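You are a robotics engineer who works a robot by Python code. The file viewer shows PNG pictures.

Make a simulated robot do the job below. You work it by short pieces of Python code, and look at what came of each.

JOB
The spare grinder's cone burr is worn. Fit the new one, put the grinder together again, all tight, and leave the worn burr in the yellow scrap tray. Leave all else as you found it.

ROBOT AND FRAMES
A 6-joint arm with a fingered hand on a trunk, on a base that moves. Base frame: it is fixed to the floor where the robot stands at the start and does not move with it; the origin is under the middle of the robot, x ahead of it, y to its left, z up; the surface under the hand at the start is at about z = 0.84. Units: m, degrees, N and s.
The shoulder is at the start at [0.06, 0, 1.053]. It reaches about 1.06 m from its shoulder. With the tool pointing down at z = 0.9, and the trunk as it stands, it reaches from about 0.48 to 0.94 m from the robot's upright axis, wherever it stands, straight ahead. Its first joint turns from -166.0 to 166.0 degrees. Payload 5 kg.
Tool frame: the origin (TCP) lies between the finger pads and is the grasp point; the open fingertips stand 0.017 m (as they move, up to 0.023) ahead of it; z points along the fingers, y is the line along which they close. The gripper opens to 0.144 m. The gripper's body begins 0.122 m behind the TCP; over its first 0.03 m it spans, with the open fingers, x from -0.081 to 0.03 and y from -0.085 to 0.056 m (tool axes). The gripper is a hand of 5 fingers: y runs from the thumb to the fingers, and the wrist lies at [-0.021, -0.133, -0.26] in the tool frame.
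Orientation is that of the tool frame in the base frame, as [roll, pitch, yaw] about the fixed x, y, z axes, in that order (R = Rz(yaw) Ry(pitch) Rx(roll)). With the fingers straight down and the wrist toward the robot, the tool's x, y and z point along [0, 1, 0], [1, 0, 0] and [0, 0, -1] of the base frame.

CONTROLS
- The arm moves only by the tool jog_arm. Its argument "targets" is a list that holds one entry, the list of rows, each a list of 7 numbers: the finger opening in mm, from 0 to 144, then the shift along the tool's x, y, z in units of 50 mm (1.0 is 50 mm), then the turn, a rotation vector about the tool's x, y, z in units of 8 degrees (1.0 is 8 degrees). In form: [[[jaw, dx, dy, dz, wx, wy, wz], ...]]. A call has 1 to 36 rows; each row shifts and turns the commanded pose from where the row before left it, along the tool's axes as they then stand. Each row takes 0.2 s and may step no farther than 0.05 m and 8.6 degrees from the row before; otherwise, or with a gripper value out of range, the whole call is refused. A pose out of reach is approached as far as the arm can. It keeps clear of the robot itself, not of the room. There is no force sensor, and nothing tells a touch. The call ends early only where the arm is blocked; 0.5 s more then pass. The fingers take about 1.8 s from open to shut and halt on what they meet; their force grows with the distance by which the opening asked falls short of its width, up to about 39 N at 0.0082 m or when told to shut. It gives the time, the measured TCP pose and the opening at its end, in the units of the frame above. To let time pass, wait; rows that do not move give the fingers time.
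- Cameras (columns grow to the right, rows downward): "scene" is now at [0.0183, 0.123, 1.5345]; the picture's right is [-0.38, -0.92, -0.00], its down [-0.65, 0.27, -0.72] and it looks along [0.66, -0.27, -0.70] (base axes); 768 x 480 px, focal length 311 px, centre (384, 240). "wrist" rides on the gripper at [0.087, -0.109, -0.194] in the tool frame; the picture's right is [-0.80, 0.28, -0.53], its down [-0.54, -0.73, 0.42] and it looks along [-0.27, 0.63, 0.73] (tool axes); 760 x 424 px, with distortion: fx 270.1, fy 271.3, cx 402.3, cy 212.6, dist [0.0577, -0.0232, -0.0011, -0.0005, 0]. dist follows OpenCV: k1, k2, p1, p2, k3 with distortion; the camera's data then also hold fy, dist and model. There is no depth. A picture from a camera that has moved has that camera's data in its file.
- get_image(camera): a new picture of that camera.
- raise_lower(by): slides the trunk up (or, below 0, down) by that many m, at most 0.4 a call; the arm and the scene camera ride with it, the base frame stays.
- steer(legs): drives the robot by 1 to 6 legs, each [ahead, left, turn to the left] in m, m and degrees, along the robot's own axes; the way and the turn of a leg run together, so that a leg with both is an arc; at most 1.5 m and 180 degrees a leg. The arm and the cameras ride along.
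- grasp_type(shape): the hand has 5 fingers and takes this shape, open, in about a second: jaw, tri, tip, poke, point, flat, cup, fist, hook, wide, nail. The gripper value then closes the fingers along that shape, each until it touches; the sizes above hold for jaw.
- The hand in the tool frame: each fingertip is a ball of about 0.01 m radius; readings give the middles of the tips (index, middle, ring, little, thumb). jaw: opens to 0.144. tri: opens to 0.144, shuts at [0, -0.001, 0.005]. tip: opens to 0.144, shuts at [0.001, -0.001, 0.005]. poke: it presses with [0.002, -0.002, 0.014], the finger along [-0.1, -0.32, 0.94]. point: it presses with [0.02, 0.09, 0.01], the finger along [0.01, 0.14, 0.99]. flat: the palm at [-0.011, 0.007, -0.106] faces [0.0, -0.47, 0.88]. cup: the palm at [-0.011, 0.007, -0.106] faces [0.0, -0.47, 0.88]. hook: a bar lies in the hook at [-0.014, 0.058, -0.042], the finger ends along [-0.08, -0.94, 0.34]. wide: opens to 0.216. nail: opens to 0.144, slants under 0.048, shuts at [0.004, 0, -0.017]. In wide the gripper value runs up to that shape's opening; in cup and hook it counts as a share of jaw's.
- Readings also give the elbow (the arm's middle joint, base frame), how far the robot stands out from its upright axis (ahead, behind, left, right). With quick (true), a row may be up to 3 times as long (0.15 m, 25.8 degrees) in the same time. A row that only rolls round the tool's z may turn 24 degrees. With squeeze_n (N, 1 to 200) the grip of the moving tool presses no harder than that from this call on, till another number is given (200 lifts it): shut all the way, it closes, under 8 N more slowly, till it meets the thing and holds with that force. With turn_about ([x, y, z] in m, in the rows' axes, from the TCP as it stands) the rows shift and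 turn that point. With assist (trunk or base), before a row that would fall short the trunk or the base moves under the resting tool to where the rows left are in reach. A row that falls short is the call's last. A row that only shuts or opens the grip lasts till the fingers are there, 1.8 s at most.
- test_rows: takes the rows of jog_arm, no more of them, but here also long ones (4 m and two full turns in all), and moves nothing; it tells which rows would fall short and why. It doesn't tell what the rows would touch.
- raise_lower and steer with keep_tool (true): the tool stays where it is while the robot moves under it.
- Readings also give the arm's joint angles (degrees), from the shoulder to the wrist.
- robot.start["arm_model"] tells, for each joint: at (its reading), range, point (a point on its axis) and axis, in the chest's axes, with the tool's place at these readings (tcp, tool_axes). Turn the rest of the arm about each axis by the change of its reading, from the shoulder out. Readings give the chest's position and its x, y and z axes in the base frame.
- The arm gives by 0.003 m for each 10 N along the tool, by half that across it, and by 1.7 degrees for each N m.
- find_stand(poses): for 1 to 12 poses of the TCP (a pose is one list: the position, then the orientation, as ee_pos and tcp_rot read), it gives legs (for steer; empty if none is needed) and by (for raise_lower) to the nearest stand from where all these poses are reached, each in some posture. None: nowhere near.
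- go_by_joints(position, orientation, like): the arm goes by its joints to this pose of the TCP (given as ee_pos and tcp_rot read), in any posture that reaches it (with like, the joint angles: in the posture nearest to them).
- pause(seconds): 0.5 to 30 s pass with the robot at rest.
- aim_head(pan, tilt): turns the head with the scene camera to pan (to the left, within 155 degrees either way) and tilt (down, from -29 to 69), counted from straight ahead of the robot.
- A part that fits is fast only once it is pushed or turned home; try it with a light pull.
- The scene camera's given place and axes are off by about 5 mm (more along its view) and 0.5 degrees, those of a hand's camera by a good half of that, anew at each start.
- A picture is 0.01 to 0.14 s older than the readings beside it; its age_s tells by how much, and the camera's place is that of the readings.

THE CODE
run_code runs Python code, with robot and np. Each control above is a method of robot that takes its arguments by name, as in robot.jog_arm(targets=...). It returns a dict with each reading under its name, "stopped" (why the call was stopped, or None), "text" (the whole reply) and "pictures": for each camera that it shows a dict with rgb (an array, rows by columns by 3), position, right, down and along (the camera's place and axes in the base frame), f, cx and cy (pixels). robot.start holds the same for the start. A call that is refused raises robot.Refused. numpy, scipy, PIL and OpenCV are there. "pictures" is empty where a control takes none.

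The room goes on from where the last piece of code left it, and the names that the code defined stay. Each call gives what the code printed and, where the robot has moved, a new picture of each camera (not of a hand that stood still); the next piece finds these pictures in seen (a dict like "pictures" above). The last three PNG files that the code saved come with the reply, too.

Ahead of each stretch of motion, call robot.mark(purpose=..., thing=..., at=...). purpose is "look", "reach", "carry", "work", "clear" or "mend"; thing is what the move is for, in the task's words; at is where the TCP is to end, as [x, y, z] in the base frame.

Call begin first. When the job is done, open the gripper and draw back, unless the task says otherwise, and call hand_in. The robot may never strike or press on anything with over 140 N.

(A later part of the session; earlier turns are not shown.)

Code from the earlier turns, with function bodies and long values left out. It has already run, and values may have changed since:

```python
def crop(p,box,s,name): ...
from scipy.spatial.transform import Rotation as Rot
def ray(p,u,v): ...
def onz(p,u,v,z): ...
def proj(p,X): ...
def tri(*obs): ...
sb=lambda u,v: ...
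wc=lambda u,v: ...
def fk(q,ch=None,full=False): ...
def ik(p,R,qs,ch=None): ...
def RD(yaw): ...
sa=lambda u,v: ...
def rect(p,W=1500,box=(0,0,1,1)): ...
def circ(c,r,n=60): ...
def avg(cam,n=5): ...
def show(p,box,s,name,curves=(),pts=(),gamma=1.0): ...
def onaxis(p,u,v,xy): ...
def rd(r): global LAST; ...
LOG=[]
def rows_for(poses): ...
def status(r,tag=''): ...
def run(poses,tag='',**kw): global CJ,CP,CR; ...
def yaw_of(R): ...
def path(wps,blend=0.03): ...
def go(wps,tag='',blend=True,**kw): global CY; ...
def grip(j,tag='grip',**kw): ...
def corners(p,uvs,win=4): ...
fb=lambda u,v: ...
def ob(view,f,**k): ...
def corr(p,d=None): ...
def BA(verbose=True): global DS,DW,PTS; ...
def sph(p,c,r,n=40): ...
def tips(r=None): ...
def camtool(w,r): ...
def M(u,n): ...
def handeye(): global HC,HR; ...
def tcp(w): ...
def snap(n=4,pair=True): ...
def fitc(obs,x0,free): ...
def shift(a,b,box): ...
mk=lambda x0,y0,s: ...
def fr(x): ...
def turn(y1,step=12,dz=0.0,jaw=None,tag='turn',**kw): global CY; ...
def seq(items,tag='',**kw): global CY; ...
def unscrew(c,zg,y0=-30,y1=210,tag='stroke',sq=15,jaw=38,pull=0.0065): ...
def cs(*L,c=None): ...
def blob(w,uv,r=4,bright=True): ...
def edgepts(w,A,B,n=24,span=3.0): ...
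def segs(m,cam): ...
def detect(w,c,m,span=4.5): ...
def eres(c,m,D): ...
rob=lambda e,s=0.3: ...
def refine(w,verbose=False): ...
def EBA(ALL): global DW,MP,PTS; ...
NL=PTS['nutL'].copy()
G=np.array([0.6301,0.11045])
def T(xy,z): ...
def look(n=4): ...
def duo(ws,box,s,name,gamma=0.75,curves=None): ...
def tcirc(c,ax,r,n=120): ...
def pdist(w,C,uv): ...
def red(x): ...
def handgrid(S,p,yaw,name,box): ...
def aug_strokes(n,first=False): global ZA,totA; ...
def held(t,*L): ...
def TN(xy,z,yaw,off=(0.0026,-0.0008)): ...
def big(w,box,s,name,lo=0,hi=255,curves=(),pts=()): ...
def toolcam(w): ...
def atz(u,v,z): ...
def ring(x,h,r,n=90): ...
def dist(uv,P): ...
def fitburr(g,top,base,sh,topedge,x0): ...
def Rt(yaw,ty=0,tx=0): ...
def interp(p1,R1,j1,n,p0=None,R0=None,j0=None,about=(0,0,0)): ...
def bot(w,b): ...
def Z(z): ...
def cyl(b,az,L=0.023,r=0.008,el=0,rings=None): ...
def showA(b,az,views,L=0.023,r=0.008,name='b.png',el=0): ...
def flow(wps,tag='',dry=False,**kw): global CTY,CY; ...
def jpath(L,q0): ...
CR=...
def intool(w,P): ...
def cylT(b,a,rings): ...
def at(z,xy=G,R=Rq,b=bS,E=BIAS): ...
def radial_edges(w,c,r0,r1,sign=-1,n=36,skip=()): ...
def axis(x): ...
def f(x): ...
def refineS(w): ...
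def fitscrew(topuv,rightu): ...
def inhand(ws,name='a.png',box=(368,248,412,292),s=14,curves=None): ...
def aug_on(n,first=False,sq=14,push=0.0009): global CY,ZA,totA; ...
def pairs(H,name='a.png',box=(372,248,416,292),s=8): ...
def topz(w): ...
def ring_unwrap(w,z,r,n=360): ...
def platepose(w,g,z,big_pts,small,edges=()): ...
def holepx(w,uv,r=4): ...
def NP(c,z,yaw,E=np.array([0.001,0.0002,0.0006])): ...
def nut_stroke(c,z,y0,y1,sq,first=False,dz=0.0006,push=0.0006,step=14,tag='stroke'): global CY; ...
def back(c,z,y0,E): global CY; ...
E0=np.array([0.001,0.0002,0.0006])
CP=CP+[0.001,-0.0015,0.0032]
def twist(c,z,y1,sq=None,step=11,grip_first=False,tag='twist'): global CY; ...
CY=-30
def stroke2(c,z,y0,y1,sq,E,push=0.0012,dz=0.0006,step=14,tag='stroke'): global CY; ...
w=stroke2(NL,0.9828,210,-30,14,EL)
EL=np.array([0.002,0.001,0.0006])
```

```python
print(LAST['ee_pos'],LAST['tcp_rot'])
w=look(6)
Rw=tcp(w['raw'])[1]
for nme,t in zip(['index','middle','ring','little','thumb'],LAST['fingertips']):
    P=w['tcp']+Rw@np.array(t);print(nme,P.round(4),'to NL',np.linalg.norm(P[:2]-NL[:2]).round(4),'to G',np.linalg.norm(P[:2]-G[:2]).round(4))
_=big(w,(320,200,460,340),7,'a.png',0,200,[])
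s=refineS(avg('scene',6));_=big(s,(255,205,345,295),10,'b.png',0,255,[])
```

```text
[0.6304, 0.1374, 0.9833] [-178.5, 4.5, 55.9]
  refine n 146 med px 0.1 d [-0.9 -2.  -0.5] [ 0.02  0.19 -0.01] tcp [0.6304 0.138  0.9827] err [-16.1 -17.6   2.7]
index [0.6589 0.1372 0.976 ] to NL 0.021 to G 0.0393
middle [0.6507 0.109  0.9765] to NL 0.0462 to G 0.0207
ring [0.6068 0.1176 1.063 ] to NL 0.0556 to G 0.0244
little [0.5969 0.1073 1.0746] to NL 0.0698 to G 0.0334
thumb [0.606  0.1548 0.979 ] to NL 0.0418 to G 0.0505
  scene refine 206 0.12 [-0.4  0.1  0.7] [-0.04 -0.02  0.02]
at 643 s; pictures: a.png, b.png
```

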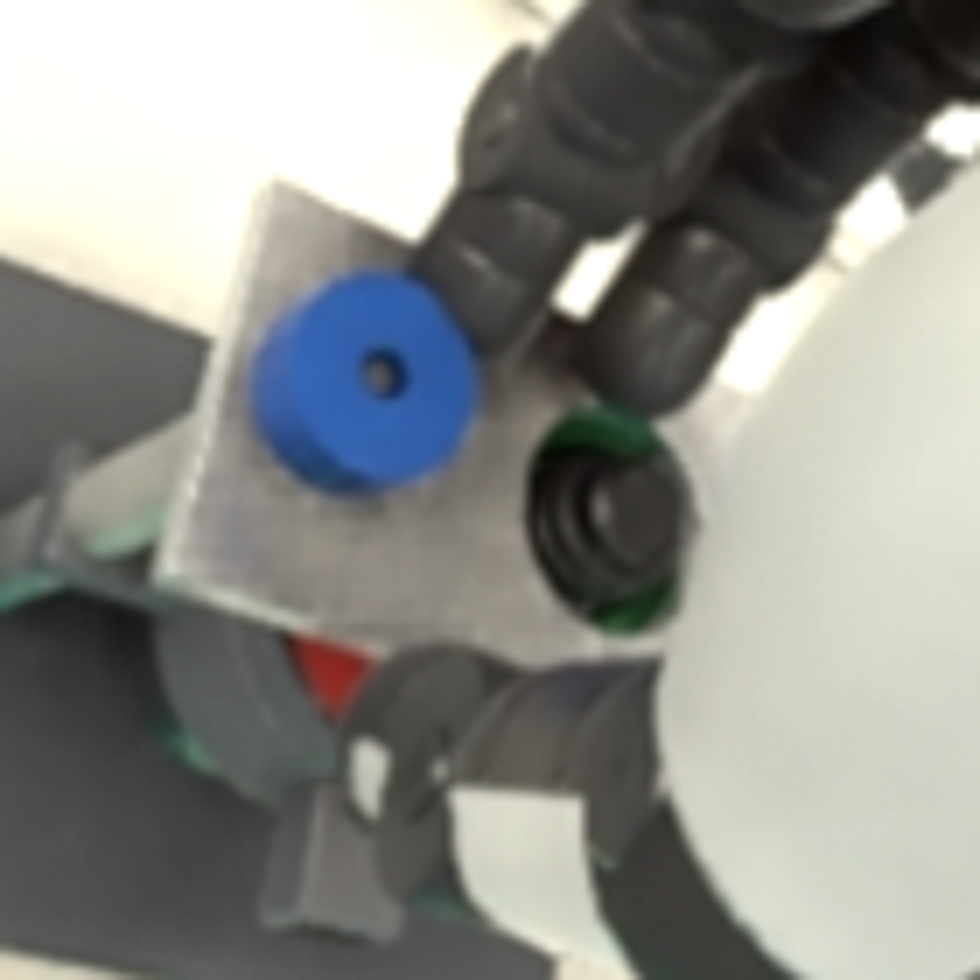

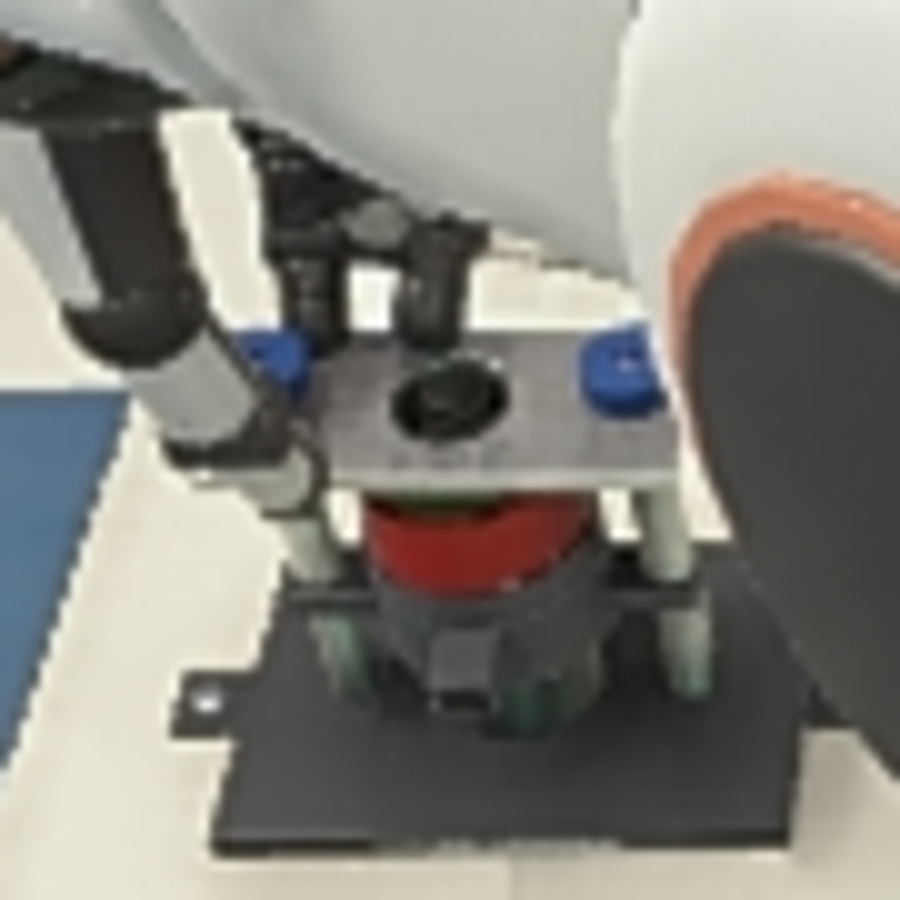

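```python
for tag,cp,cr,r in LOG[-60:]:
    if r.get('shape')=='tri' and 0.03<r['grip_width']<0.045: print(tag,r['time_s'],r['ee_pos'],r['grip_width'],r['fingertips'][0],r['fingertips'][1],r['fingertips'][4])
w=look(10);Rw=tcp(w['raw'])[1]
Pi=w['tcp']+Rw@np.array(LAST['fingertips'][0])
_=big(w,(350,215,430,295),12,'a.png',0,150,[])
s=refineS(avg('scene',10));_=big(s,(270,225,315,260),22,'b.png',0,170,[])
```

```text
grip 486.6 [0.7437, 0.2526, 0.8682] 0.0416 [0.0133, 0.0275, 0.0064] [-0.0125, 0.0301, 0.0056] [-0.0005, -0.0358, 0.0041]
over G 489.9 [0.6309, 0.1102, 1.0028] 0.038 [0.0126, 0.0273, 0.0057] [-0.0122, 0.0283, 0.0056] [0.0003, -0.033, 0.0041]
down 491.6 [0.6294, 0.1104, 0.951] 0.038 [0.0126, 0.0273, 0.0057] [-0.0122, 0.0283, 0.0056] [0.0003, -0.033, 0.0041]
seat 492.8 [0.6314, 0.109, 0.9425] 0.0386 [0.0126, 0.0273, 0.0057] [-0.0122, 0.0283, 0.0056] [0.0003, -0.033, 0.0041]
grip 515.4 [0.8006, 0.3869, 0.8637] 0.0385 [0.0124, 0.0274, 0.0056] [-0.0116, 0.0294, 0.0052] [-0.0001, -0.032, 0.0044]
lift 516.5 [0.8004, 0.3874, 0.8818] 0.0372 [0.0124, 0.0274, 0.0056] [-0.0116, 0.0294, 0.0052] [-0.0001, -0.032, 0.0044]
over G 519.5 [0.6302, 0.1115, 0.9978] 0.0371 [0.0124, 0.0274, 0.0056] [-0.0116, 0.0294, 0.0052] [-0.0001, -0.032, 0.0044]
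down 520.8 [0.6314, 0.1091, 0.9694] 0.0376 [0.0124, 0.0271, 0.0055] [-0.0135, 0.0294, 0.0044] [0.001, -0.0321, 0.0038]
seat 521.8 [0.6315, 0.1092, 0.9642] 0.0379 [0.0124, 0.0271, 0.0055] [-0.0134, 0.0275, 0.0044] [0.001, -0.0321, 0.0038]
over nut 541.3 [0.6694, 0.3756, 0.885] 0.0408 [0.0119, 0.032, 0.0056] [-0.0131, 0.0305, 0.0058] [-0.0004, -0.0327, 0.0049]
at nut 542.3 [0.6683, 0.3768, 0.8613] 0.0375 [0.0121, 0.0289, 0.0062] [-0.0139, 0.0288, 0.0055] [0.0, -0.0306, 0.005]
back 591.9 [0.6113, 0.0625, 0.9853] 0.04 [0.0117, 0.0284, 0.0063] [-0.0118, 0.0294, 0.0053] [0.0007, -0.0309, 0.0034]
open 600.0 [0.6137, 0.0673, 0.9831] 0.0403 [0.0115, 0.0296, 0.0062] [-0.0134, 0.0298, 0.0047] [-0.0009, -0.0305, 0.0044]
over nut 604.5 [0.6987, 0.4383, 0.8857] 0.0423 [0.0122, 0.0315, 0.0063] [-0.0131, 0.0313, 0.005] [0.0, -0.0318, 0.0042]
at nut 605.7 [0.6953, 0.4365, 0.8603] 0.0365 [0.0119, 0.0285, 0.0064] [-0.0129, 0.0277, 0.0049] [-0.0005, -0.0312, 0.0041]
stroke 642.8 [0.6304, 0.1374, 0.9833] 0.0357 [0.0158, 0.0242, 0.0049] [-0.0121, 0.0333, 0.0064] [0.0005, -0.0295, 0.0044]
  refine n 146 med px 0.09 d [-0.9 -2.  -0.5] [ 0.02  0.19 -0.01] tcp [0.6304 0.138  0.9827] err [-16.1 -17.6   2.7]
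  scene refine 206 0.12 [-0.4  0.1  0.8] [-0.04 -0.02  0.02]
at 643 s; pictures: a.png, b.png
```

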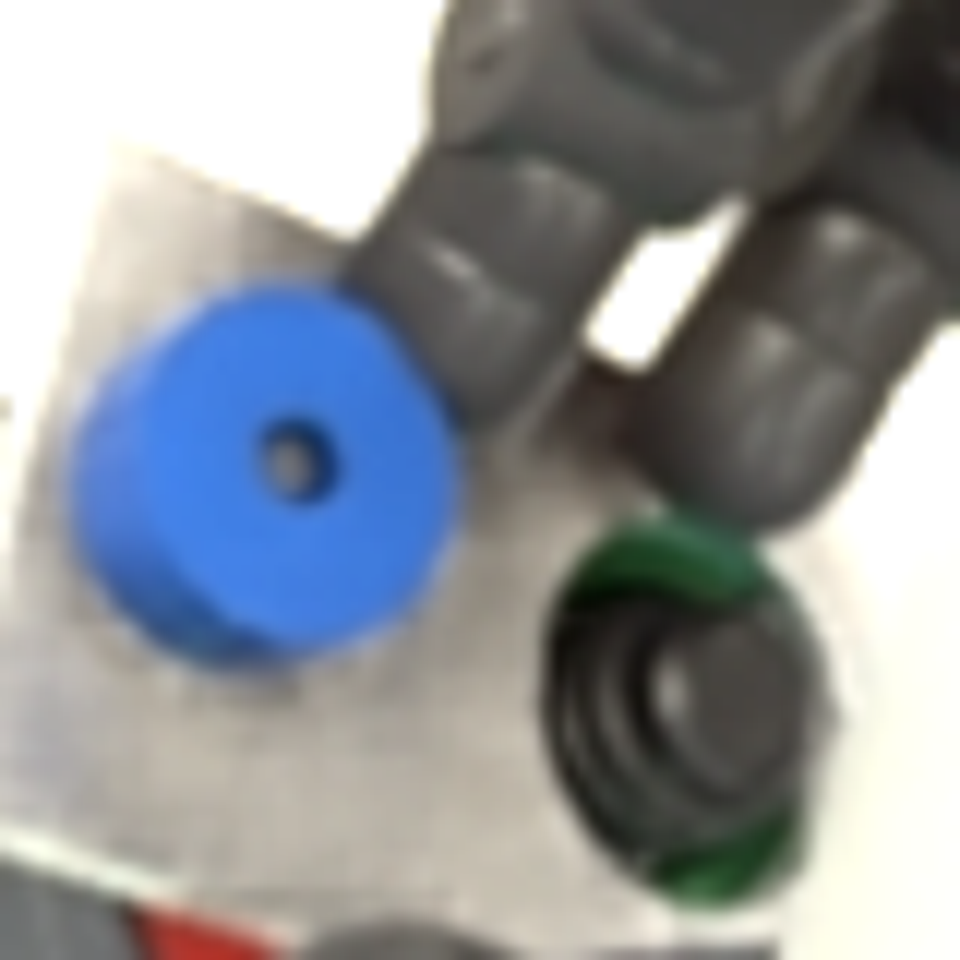

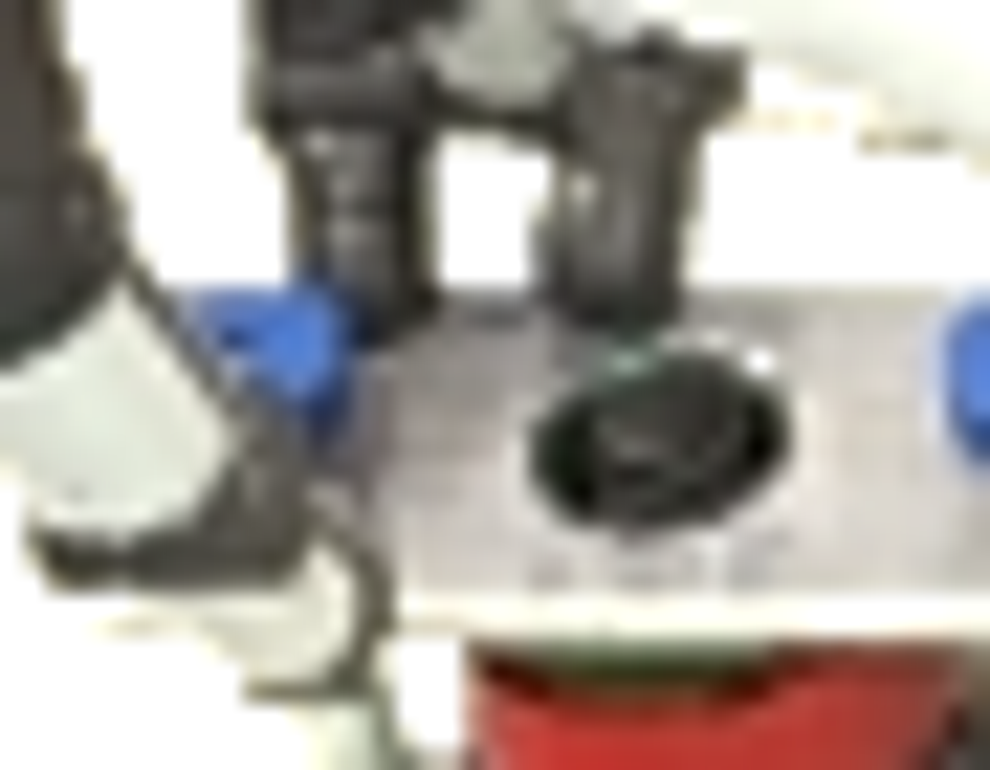

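```python
CP=np.array(LAST['ee_pos'],float);CR=Rot.from_euler('xyz',LAST['tcp_rot'],degrees=True).as_matrix();CJ=38;CY=55.9
robot.mark(purpose='mend',thing='left blue thumb nut',at=[0.6304,0.1374,0.988])
run([(CP+np.array([0,0,0.002]),CR,38),(CP+np.array([0,0,0.004]),CR,38)],'ease up')
w=look(6);Rw=tcp(w['raw'])[1]
for nme,t in zip(['index','middle','ring','little','thumb'],LAST['fingertips']):
    P=w['tcp']+Rw@np.array(t);print(nme,t,P.round(4),'to NL',np.linalg.norm(P[:2]-NL[:2]).round(4),'to G',np.linalg.norm(P[:2]-G[:2]).round(4))
_=big(w,(350,215,430,295),12,'a.png',0,150,[])
```

```text
ease up t 643.7 pos [0.6289 0.1345 0.984 ] err mm [-1.5 -2.9 -3.3] rot err [ 0.47 -0.2   0.59] yaw 56.5 grip 0.038 
  refine n 146 med px 0.08 d [ 0.5 -0.   0.7] [-0.02  0.07 -0.1 ] tcp [0.6278 0.136  0.984 ] err [-2.6 -1.4 -3.3]
index [0.0114, 0.0299, 0.0057] [0.6587 0.1287 0.9767] to NL 0.0285 to G 0.0339
middle [-0.0124, 0.0306, 0.0066] [0.6461 0.1085 0.9774] to NL 0.0466 to G 0.0161
ring [-0.0363, -0.01, -0.0775] [0.6042 0.1146 1.0641] to NL 0.0595 to G 0.0262
little [-0.0512, -0.0127, -0.0879] [0.5944 0.1042 1.0755] to NL 0.0738 to G 0.0362
thumb [-0.0003, -0.0305, 0.0041] [0.602  0.1525 0.9808] to NL 0.0459 to G 0.0505
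at 644 s; pictures: scene, wrist, a.png
```

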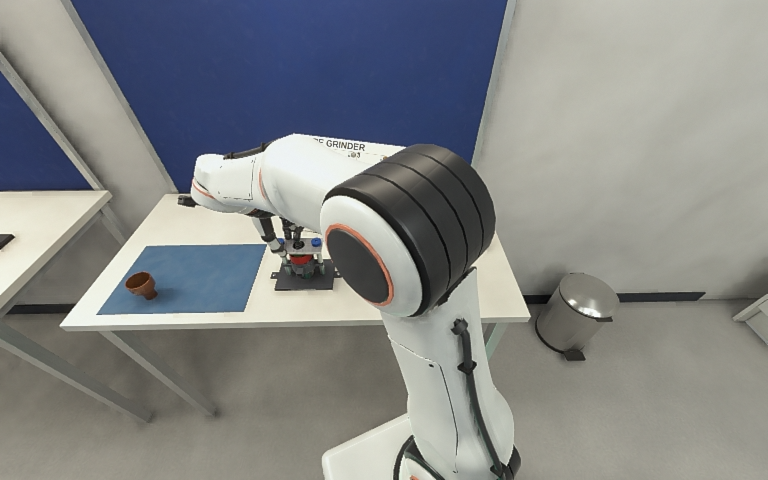

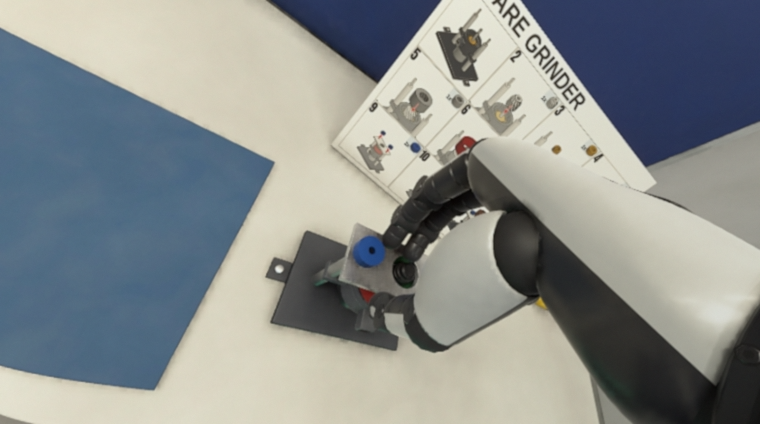

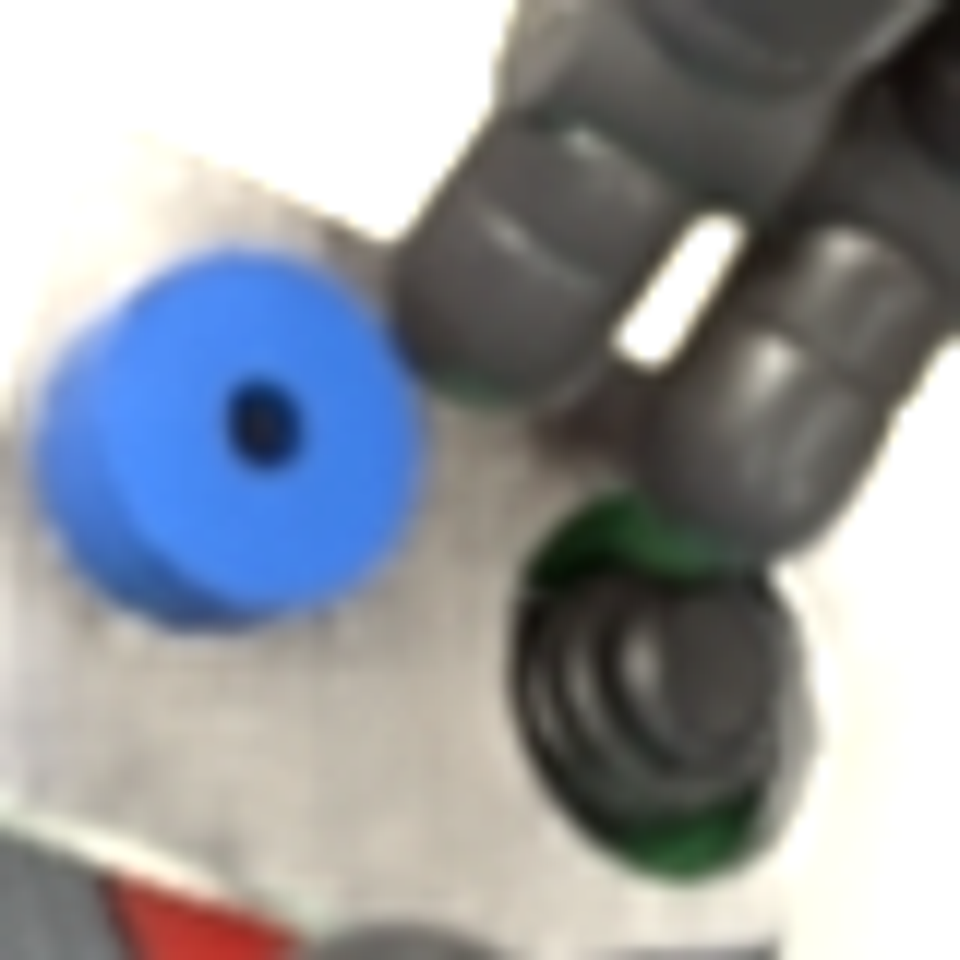

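```python
robot.mark(purpose='mend',thing='left blue thumb nut',at=[0.640,0.148,1.008])
p0=CP.copy();R0=CR.copy()
from scipy.spatial.transform import Slerp
sl=Slerp([0,1],Rot.from_matrix([R0,RD(62)]))
run([(p0+np.array([0.0005,0,0.006]),R0,38),(p0+np.array([0.001,0,0.014]),R0,38),(p0+np.array([0.004,0.004,0.020]),sl(0.5).as_matrix(),38),(p0+np.array([0.009,0.009,0.022]),RD(62),38)],'clear');CY=62
w=look(8);Rw=tcp(w['raw'])[1]
print(LAST['fingertips'],LAST['robot x, y, heading'] if 'robot x, y, heading' in LAST else [k for k in LAST])
m=show(w,(330,215,430,305),10,'a.png',curves=cs((0.9788,0.012),(0.9788,0.003),c=NL[:2])+cs((0.9632,0.0155),(0.971,0.007)))
s=refineS(avg('scene',10));_=big(s,(265,215,345,295),11,'b.png',0,220,[])
```

```text
clear t 645.0 pos [0.6367 0.1435 1.0042] err mm [-2.7 -2.9 -5.1] rot err [0.54 0.17 0.7 ] yaw 62.7 grip 0.0376 
  refine n 171 med px 0.09 d [-0.8 -0.7  0. ] [ 0.01  0.   -0.07] tcp [0.637  0.1446 1.0051] err [-2.4 -1.8 -4.2]
[[0.0117, 0.029, 0.0056], [-0.0124, 0.0306, 0.0066], [-0.0363, -0.01, -0.0775], [-0.0512, -0.0127, -0.0879], [-0.0003, -0.0305, 0.0041]] [0.0005, -0.0027, 0.2]
  scene refine 225 0.13 [ 0.4  0.  -0.1] [-0.04 -0.01  0.03]
at 645 s; pictures: scene, wrist, a.png, b.png
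```

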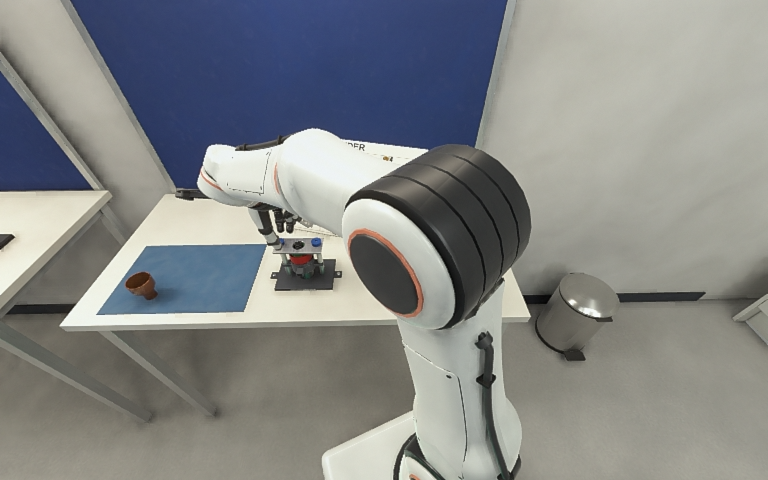

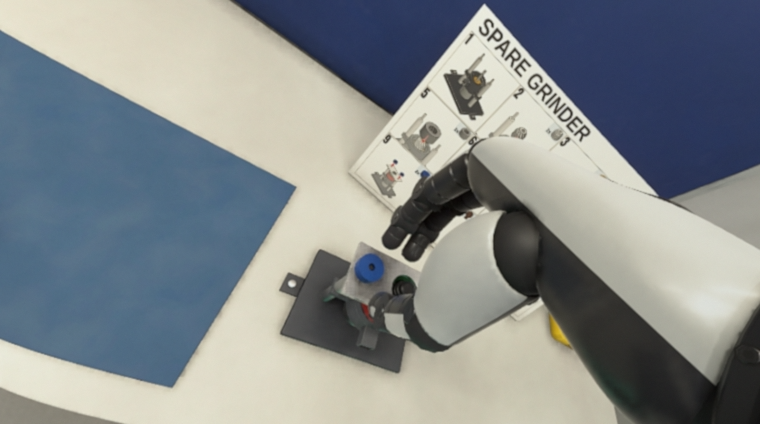

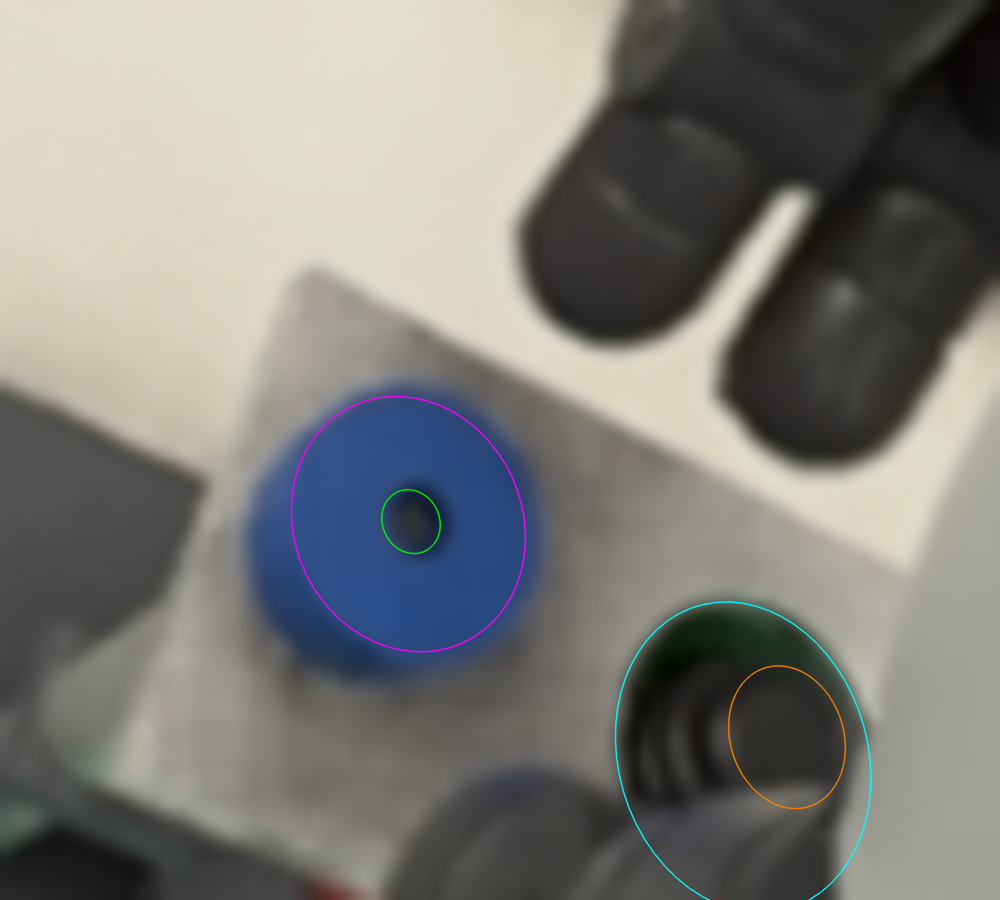

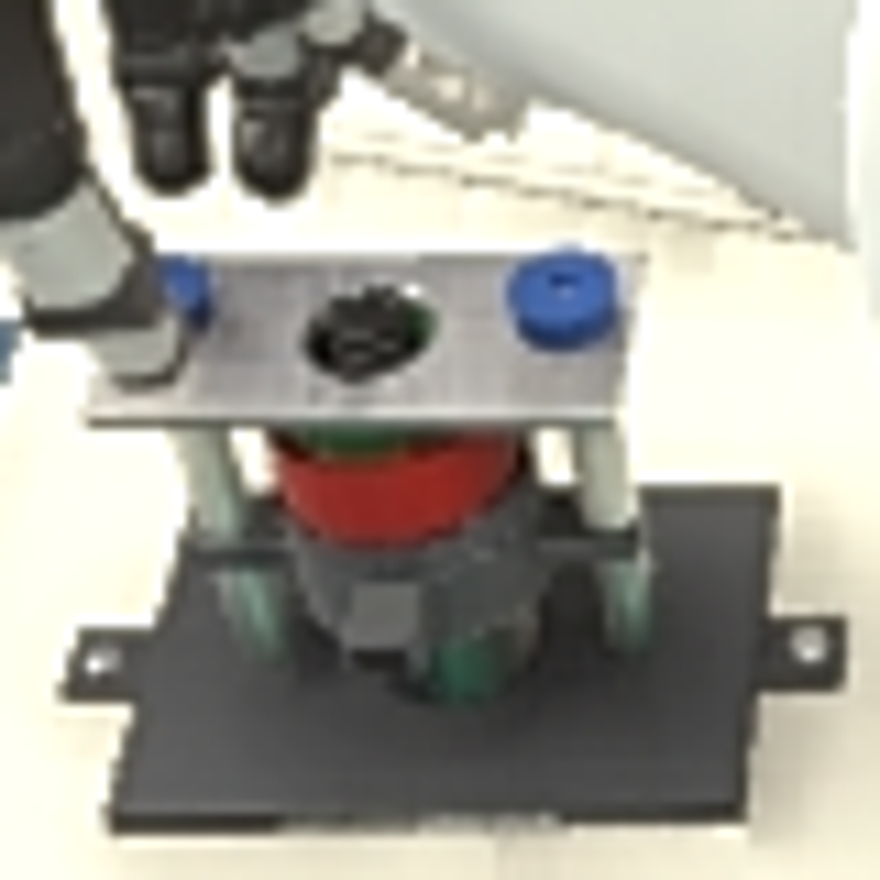

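```python
err=w['tcp']-CP;CP=CP+(err-E0);CR=tcp(w['raw'])[1].copy()
print(np.degrees(Rot.from_matrix(CR@RD(62.7).T).as_rotvec()).round(2))
nb=np.array([0.0,0.0015,0.0027]);EL=np.array([0.0015,0.0003,0.0006])
robot.mark(purpose='reach',thing='left blue thumb nut',at=[0.6479,0.1551,0.99])
p0=CP.copy();q=NP(NL,0.999,95,EL);L=[]
for i in range(1,5): L.append((p0+(q-p0)*i/4,RD(62.7+(95-62.7)*i/4),40))
for i in range(1,7):
    y=95+115*i/6;L.append((NP(NL,0.999-0.001*i,y,EL),RD(y),40))
run(L,'over nut');CY=210
w=look(6);print('nut in tool',intool(w,np.r_[NL[:2],0.98]).round(4),LAST['fingertips'])
m=show(w,(340,220,460,340),7,'a.png',curves=cs((0.9800,0.0135),(0.9800,0.003),c=NL[:2]))
```

```text
[0.51 0.08 0.01]
over nut t 648.6 pos [0.6472 0.1508 0.9928] err mm [ 0.1 -2.7  0.4] rot err [-0.  -0.  -0.2] yaw -150.2 grip 0.0389 
  refine n 79 med px 0.06 d [-0.1 -0.2  0.3] [ 0.02  0.04 -0.05] tcp [0.6476 0.1513 0.9936] err [ 0.5 -2.2  1.2]
nut in tool [-0.0021  0.0032  0.0136] [[0.012, 0.0299, 0.0057], [-0.0124, 0.0306, 0.0066], [-0.0363, -0.01, -0.0775], [-0.0512, -0.0127, -0.0879], [0.0001, -0.0321, 0.0042]]
at 649 s; pictures: scene, wrist, a.png
```

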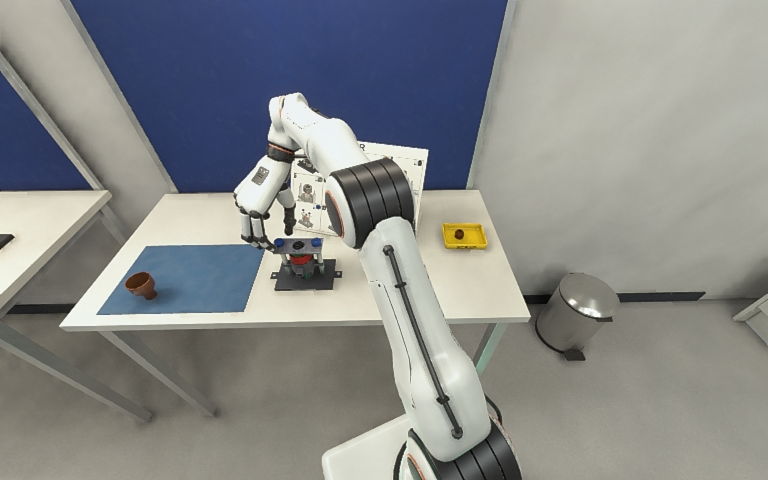

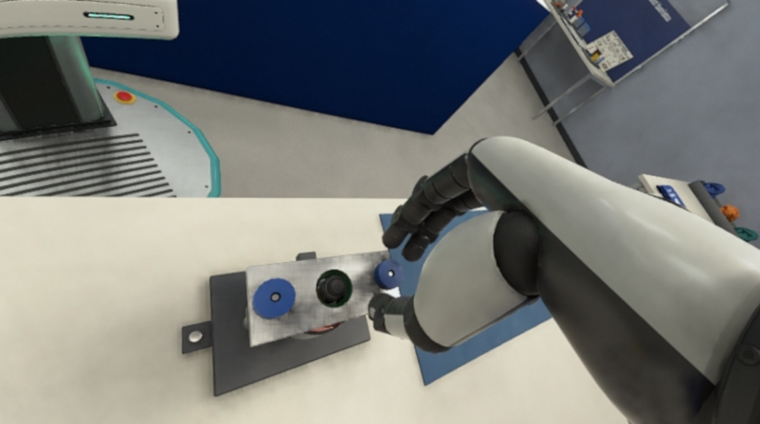

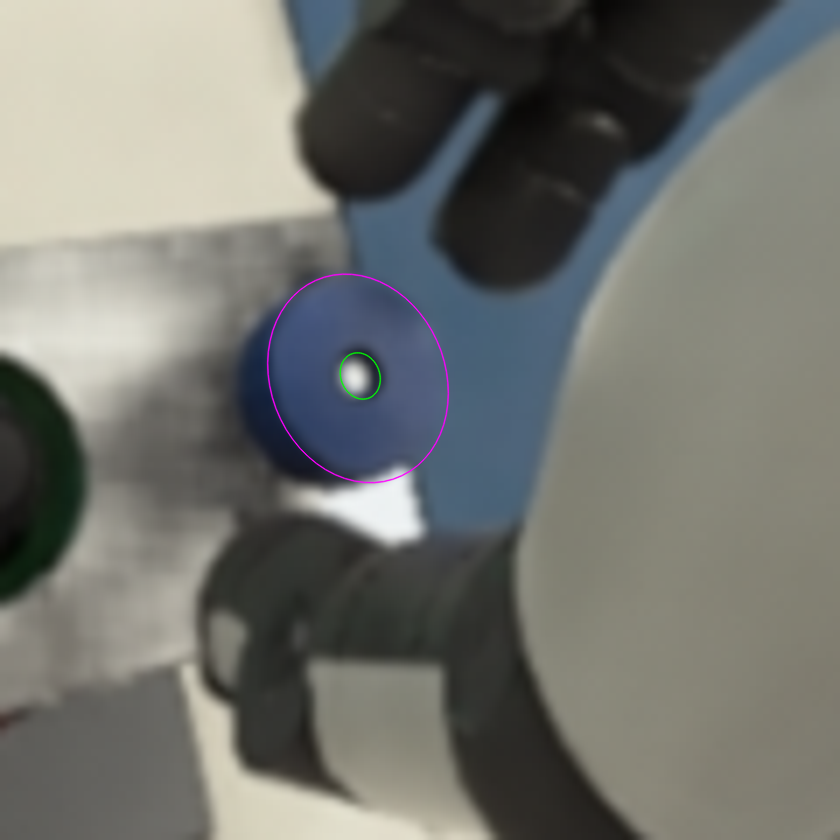

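```python
CP=CP+(w['tcp']-CP-EL)
robot.mark(purpose='work',thing='left blue thumb nut',at=[0.6479,0.1551,0.9832])
p0=CP.copy();q=NP(NL,0.9833,210,EL)
L=[(np.r_[q[:2],(p0[2]+q[2])/2],RD(210),40),(q,RD(210),38),(q,RD(210),0)]
n=18
for i in range(1,n+1):
    y=210-240*i/n;L.append((NP(NL,0.9833-0.0003*i/n,y,EL),RD(y),0))
run(L,'stroke',squeeze_n=16);CY=-30
w=look(5);ft=LAST['fingertips'];print('   nut in tool',intool(w,np.r_[NL[:2],0.98]).round(4),'tips',ft[0],ft[1],ft[4])
_=show(w,(340,220,460,340),7,'a.png',curves=cs((0.9795,0.003),c=NL[:2]))
```

```text
stroke t 654.6 pos [0.6474 0.156  0.9833] err mm [ 0.3 -0.1  0.9] rot err [-0.15 -0.26 -0.1 ] yaw -30.1 grip 0.0135 
  refine n 98 med px 0.09 d [-1.1  0.2 -0.3] [-0.01 -0.11  0.06] tcp [0.648  0.1568 0.9828] err [0.8 0.7 0.4]
   nut in tool [0.0008 0.0015 0.0028] tips [0.0132, 0.0167, 0.0055] [-0.0129, 0.0158, 0.0055] [0.0008, -0.0203, 0.0037]
at 655 s; pictures: scene, wrist, a.png
```

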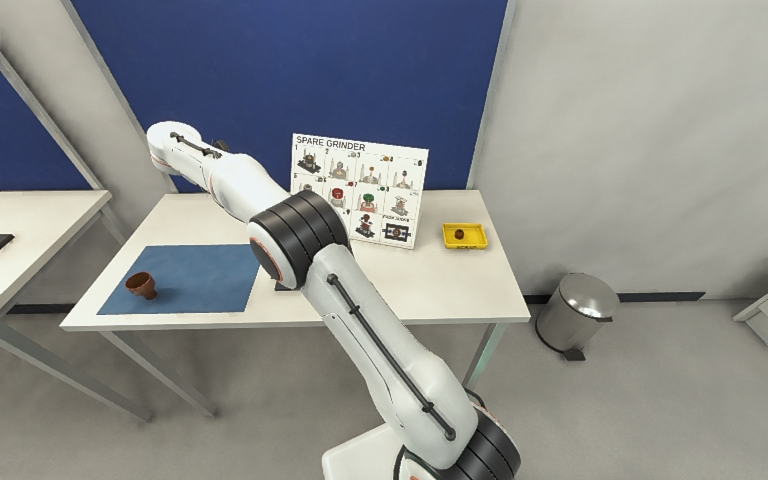

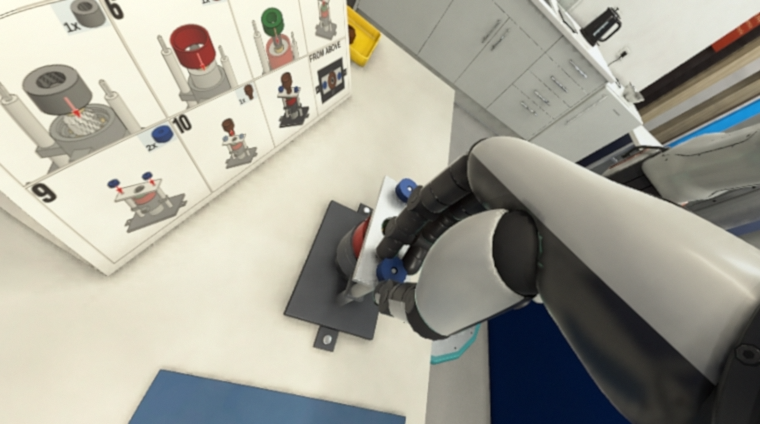

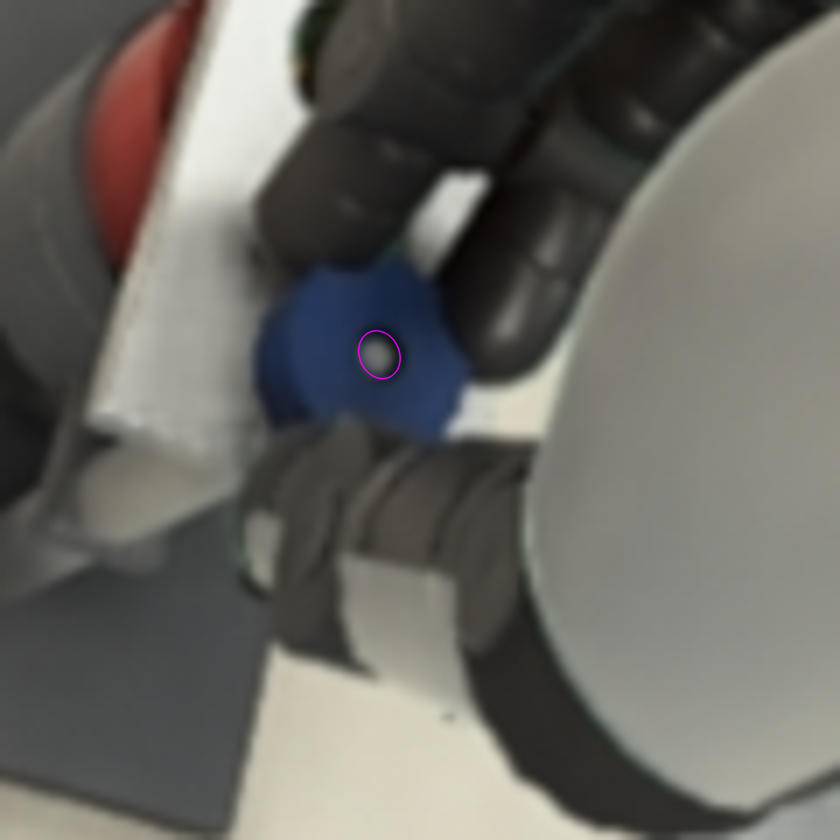

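```python
def back2(c,zlow,y0,E,up=0.007):
    global CY
    p0=CP.copy();L=[(p0,CR,37),(p0+np.array([0,0,up*0.7]),CR,37)]
    n=int(np.ceil(abs(y0-CY)/20));d0=p0+np.array([0,0,up*0.7])-NP(c,zlow+up,CY,E)
    for i in range(1,n+1):
        y=CY+(y0-CY)*i/n;L.append((NP(c,zlow+up-0.001*max(0,i-(n-3)),y,E)+d0*max(0,1-i/5),RD(y),37))
    run(L,'back');CY=y0
back2(NL,0.9830,210,EL)
w=look(6);print('nut in tool',intool(w,np.r_[NL[:2],0.9793]).round(4),LAST['fingertips'])
m=show(w,(340,220,460,340),7,'a.png',curves=cs((0.9793,0.0135),(0.9793,0.003),c=NL[:2]))
```

```text
back t 659.5 pos [0.6488 0.1536 0.9863] err mm [ 1.7  0.1 -0.1] rot err [ 0.3  -0.52 -0.  ] yaw -150.0 grip 0.0364 
  refine n 85 med px 0.06 d [-0.5 -0.4 -0.6] [-0.02  0.04  0.05] tcp [0.6494 0.1544 0.9876] err [2.3 0.9 1.2]
nut in tool [0.0011 0.0014 0.0083] [[0.013, 0.0288, 0.006], [-0.012, 0.0288, 0.0054], [-0.0347, -0.0101, -0.0774], [-0.0505, -0.0112, -0.0878], [-0.0002, -0.0298, 0.0041]]
at 660 s; pictures: scene, wrist, a.png
```

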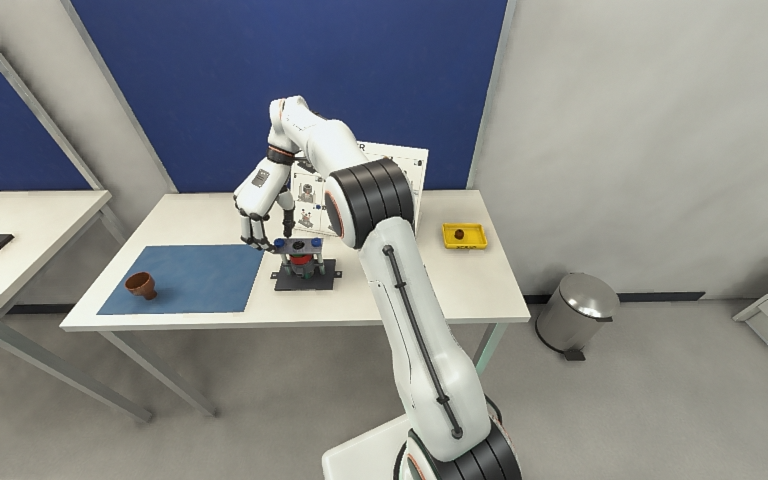

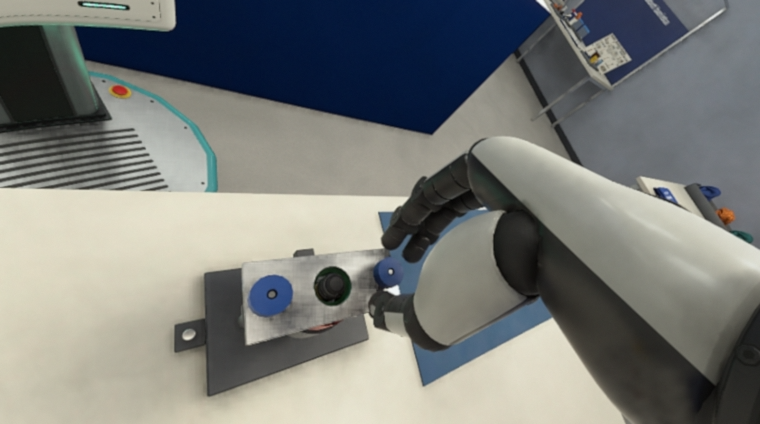

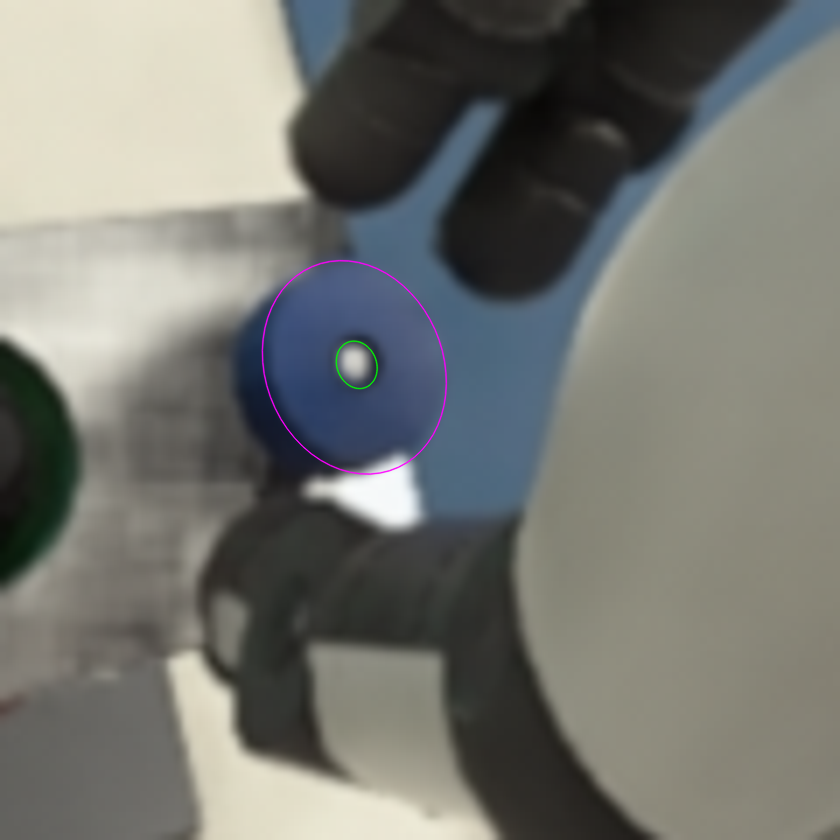

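```python
for tag,cp,cr,r in LOG[-45:]:
    if 590<r['time_s']<601: 
        R_=Rot.from_euler('xyz',r['tcp_rot'],degrees=True).as_matrix()
        print(tag,r['time_s'],r['ee_pos'],r['tcp_rot'][2],np.degrees(Rot.from_matrix(R_@cr.T).as_rotvec()).round(2),r['grip_width'],r['fingertips'][0],r['fingertips'][1],r['fingertips'][4])
CP=CP+np.array([0.0006,0.0004,0.0004])
ZG=0.9826
def twist2(c,z,y1,sq,E,step=11,grip_first=False):
    global CY
    L=[]
    if grip_first: L+=[(NP(c,z,CY,E),CR,37),(NP(c,z,CY,E),CR,0)]
    n=int(np.ceil(abs(y1-CY)/step))
    L+=[(NP(c,z,CY+(y1-CY)*i/n,E),RD(CY+(y1-CY)*i/n),0) for i in range(1,n+1)]
    run(L,'twist',squeeze_n=sq);CY=y1
    w=look(5);ft=LAST['fingertips'];print('   nut in tool',intool(w,np.r_[c[:2],0.979]).round(4),'tips',ft[0],ft[1],ft[4]);return w
w=twist2(NL,ZG,80,26,EL,grip_first=True)
_=show(w,(340,220,460,340),7,'a.png',curves=cs((0.979,0.003),c=NL[:2]))
```

```text
back 591.9 [0.6113, 0.0625, 0.9853] 129.9 [ 0.06 -0.08 -0.1 ] 0.04 [0.0117, 0.0284, 0.0063] [-0.0118, 0.0294, 0.0053] [0.0007, -0.0309, 0.0034]
twist 596.1 [0.6114, 0.0675, 0.9814] 20.2 [-0.09 -0.03  0.2 ] 0.0171 [0.0117, 0.017, 0.005] [-0.0136, 0.0161, 0.0059] [-0.0052, -0.0177, 0.0028]
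twist 597.6 [0.612, 0.0673, 0.9812] -29.2 [-0.4   0.11  0.8 ] 0.0151 [0.0136, 0.0164, 0.0055] [-0.0132, 0.0161, 0.0057] [-0.0058, -0.0164, 0.0016]
pull 598.3 [0.6135, 0.0684, 0.9816] -29.1 [-0.3   0.28  0.9 ] 0.0151 [0.0128, 0.0172, 0.0056] [-0.0145, 0.0152, 0.0054] [-0.0042, -0.0184, 0.0034]
open 600.0 [0.6137, 0.0673, 0.9831] -30.1 [-0.31  0.06 -0.1 ] 0.0403 [0.0115, 0.0296, 0.0062] [-0.0134, 0.0298, 0.0047] [-0.0009, -0.0305, 0.0044]
twist t 664.1 pos [0.645  0.1564 0.9819] err mm [ 0.1  1.4 -0.1] rot err [ 0.01 -0.51 -0.2 ] yaw 79.8 grip 0.015 
  refine n 161 med px 0.08 d [-0.3 -0.5  0.7] [ 0.02 -0.05 -0.07] tcp [0.6454 0.1566 0.9818] err [ 0.5  1.5 -0.2]
   nut in tool [-0.001   0.0027  0.0028] tips [0.0134, 0.0154, 0.0051] [-0.0125, 0.0181, 0.0055] [0.0001, -0.018, 0.0024]
at 664 s; pictures: scene, wrist, a.png
```

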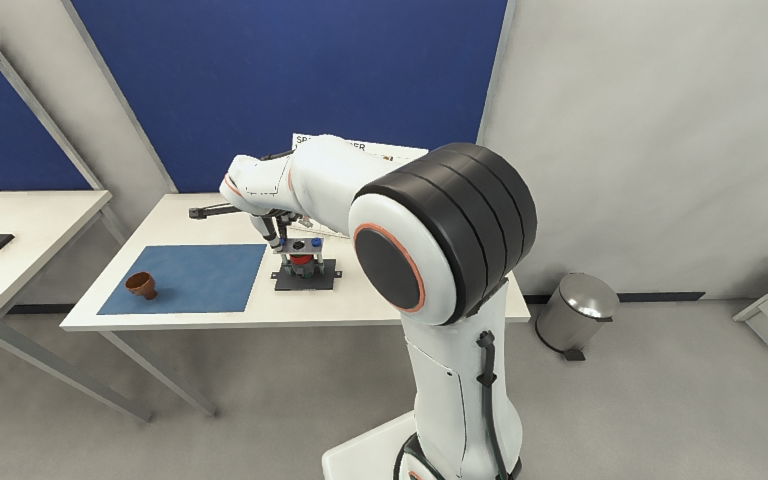

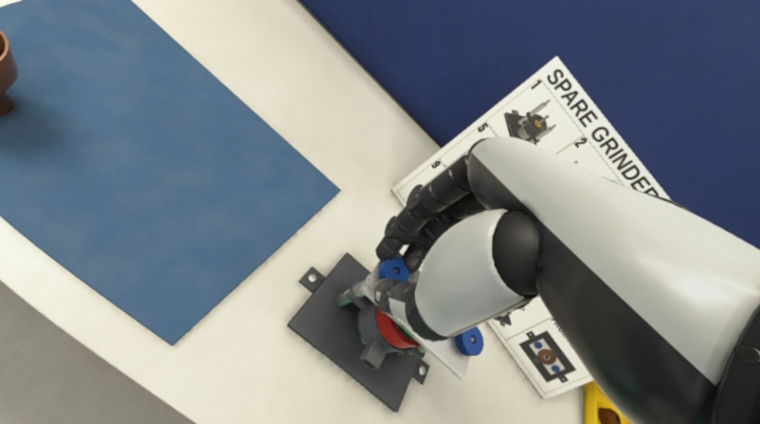

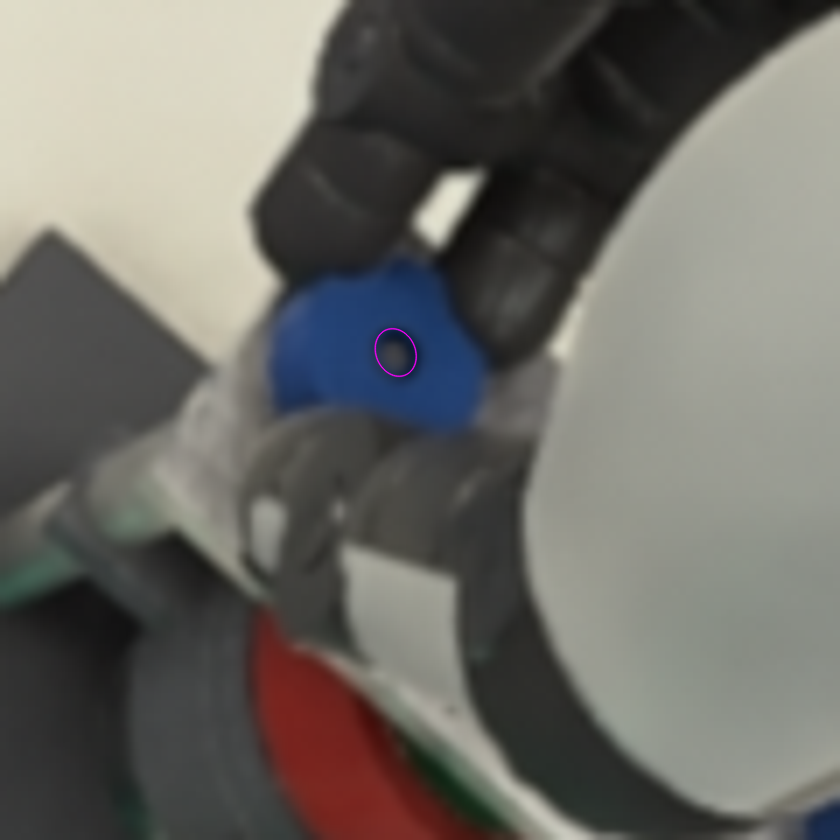

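```python
w=twist2(NL,0.9830,10,30,EL)
_=show(w,(340,220,460,340),7,'a.png',curves=cs((0.979,0.003),c=NL[:2]))
```

```text
twist t 665.8 pos [0.6468 0.1561 0.9814] err mm [ 0.7 -0.1 -1. ] rot err [-0.06 -0.21  0.1 ] yaw 10.1 grip 0.013 
  refine n 100 med px 0.08 d [-0.2  0.4 -1.2] [ 0.   -0.07 -0.12] tcp [0.6484 0.1573 0.9824] err [ 2.3  1.1 -0. ]
   nut in tool [-0.0009  0.0021  0.0034] tips [0.0144, 0.0134, 0.006] [-0.0125, 0.0181, 0.0055] [-0.0001, -0.0179, 0.0034]
at 666 s; pictures: scene, wrist, a.png
```

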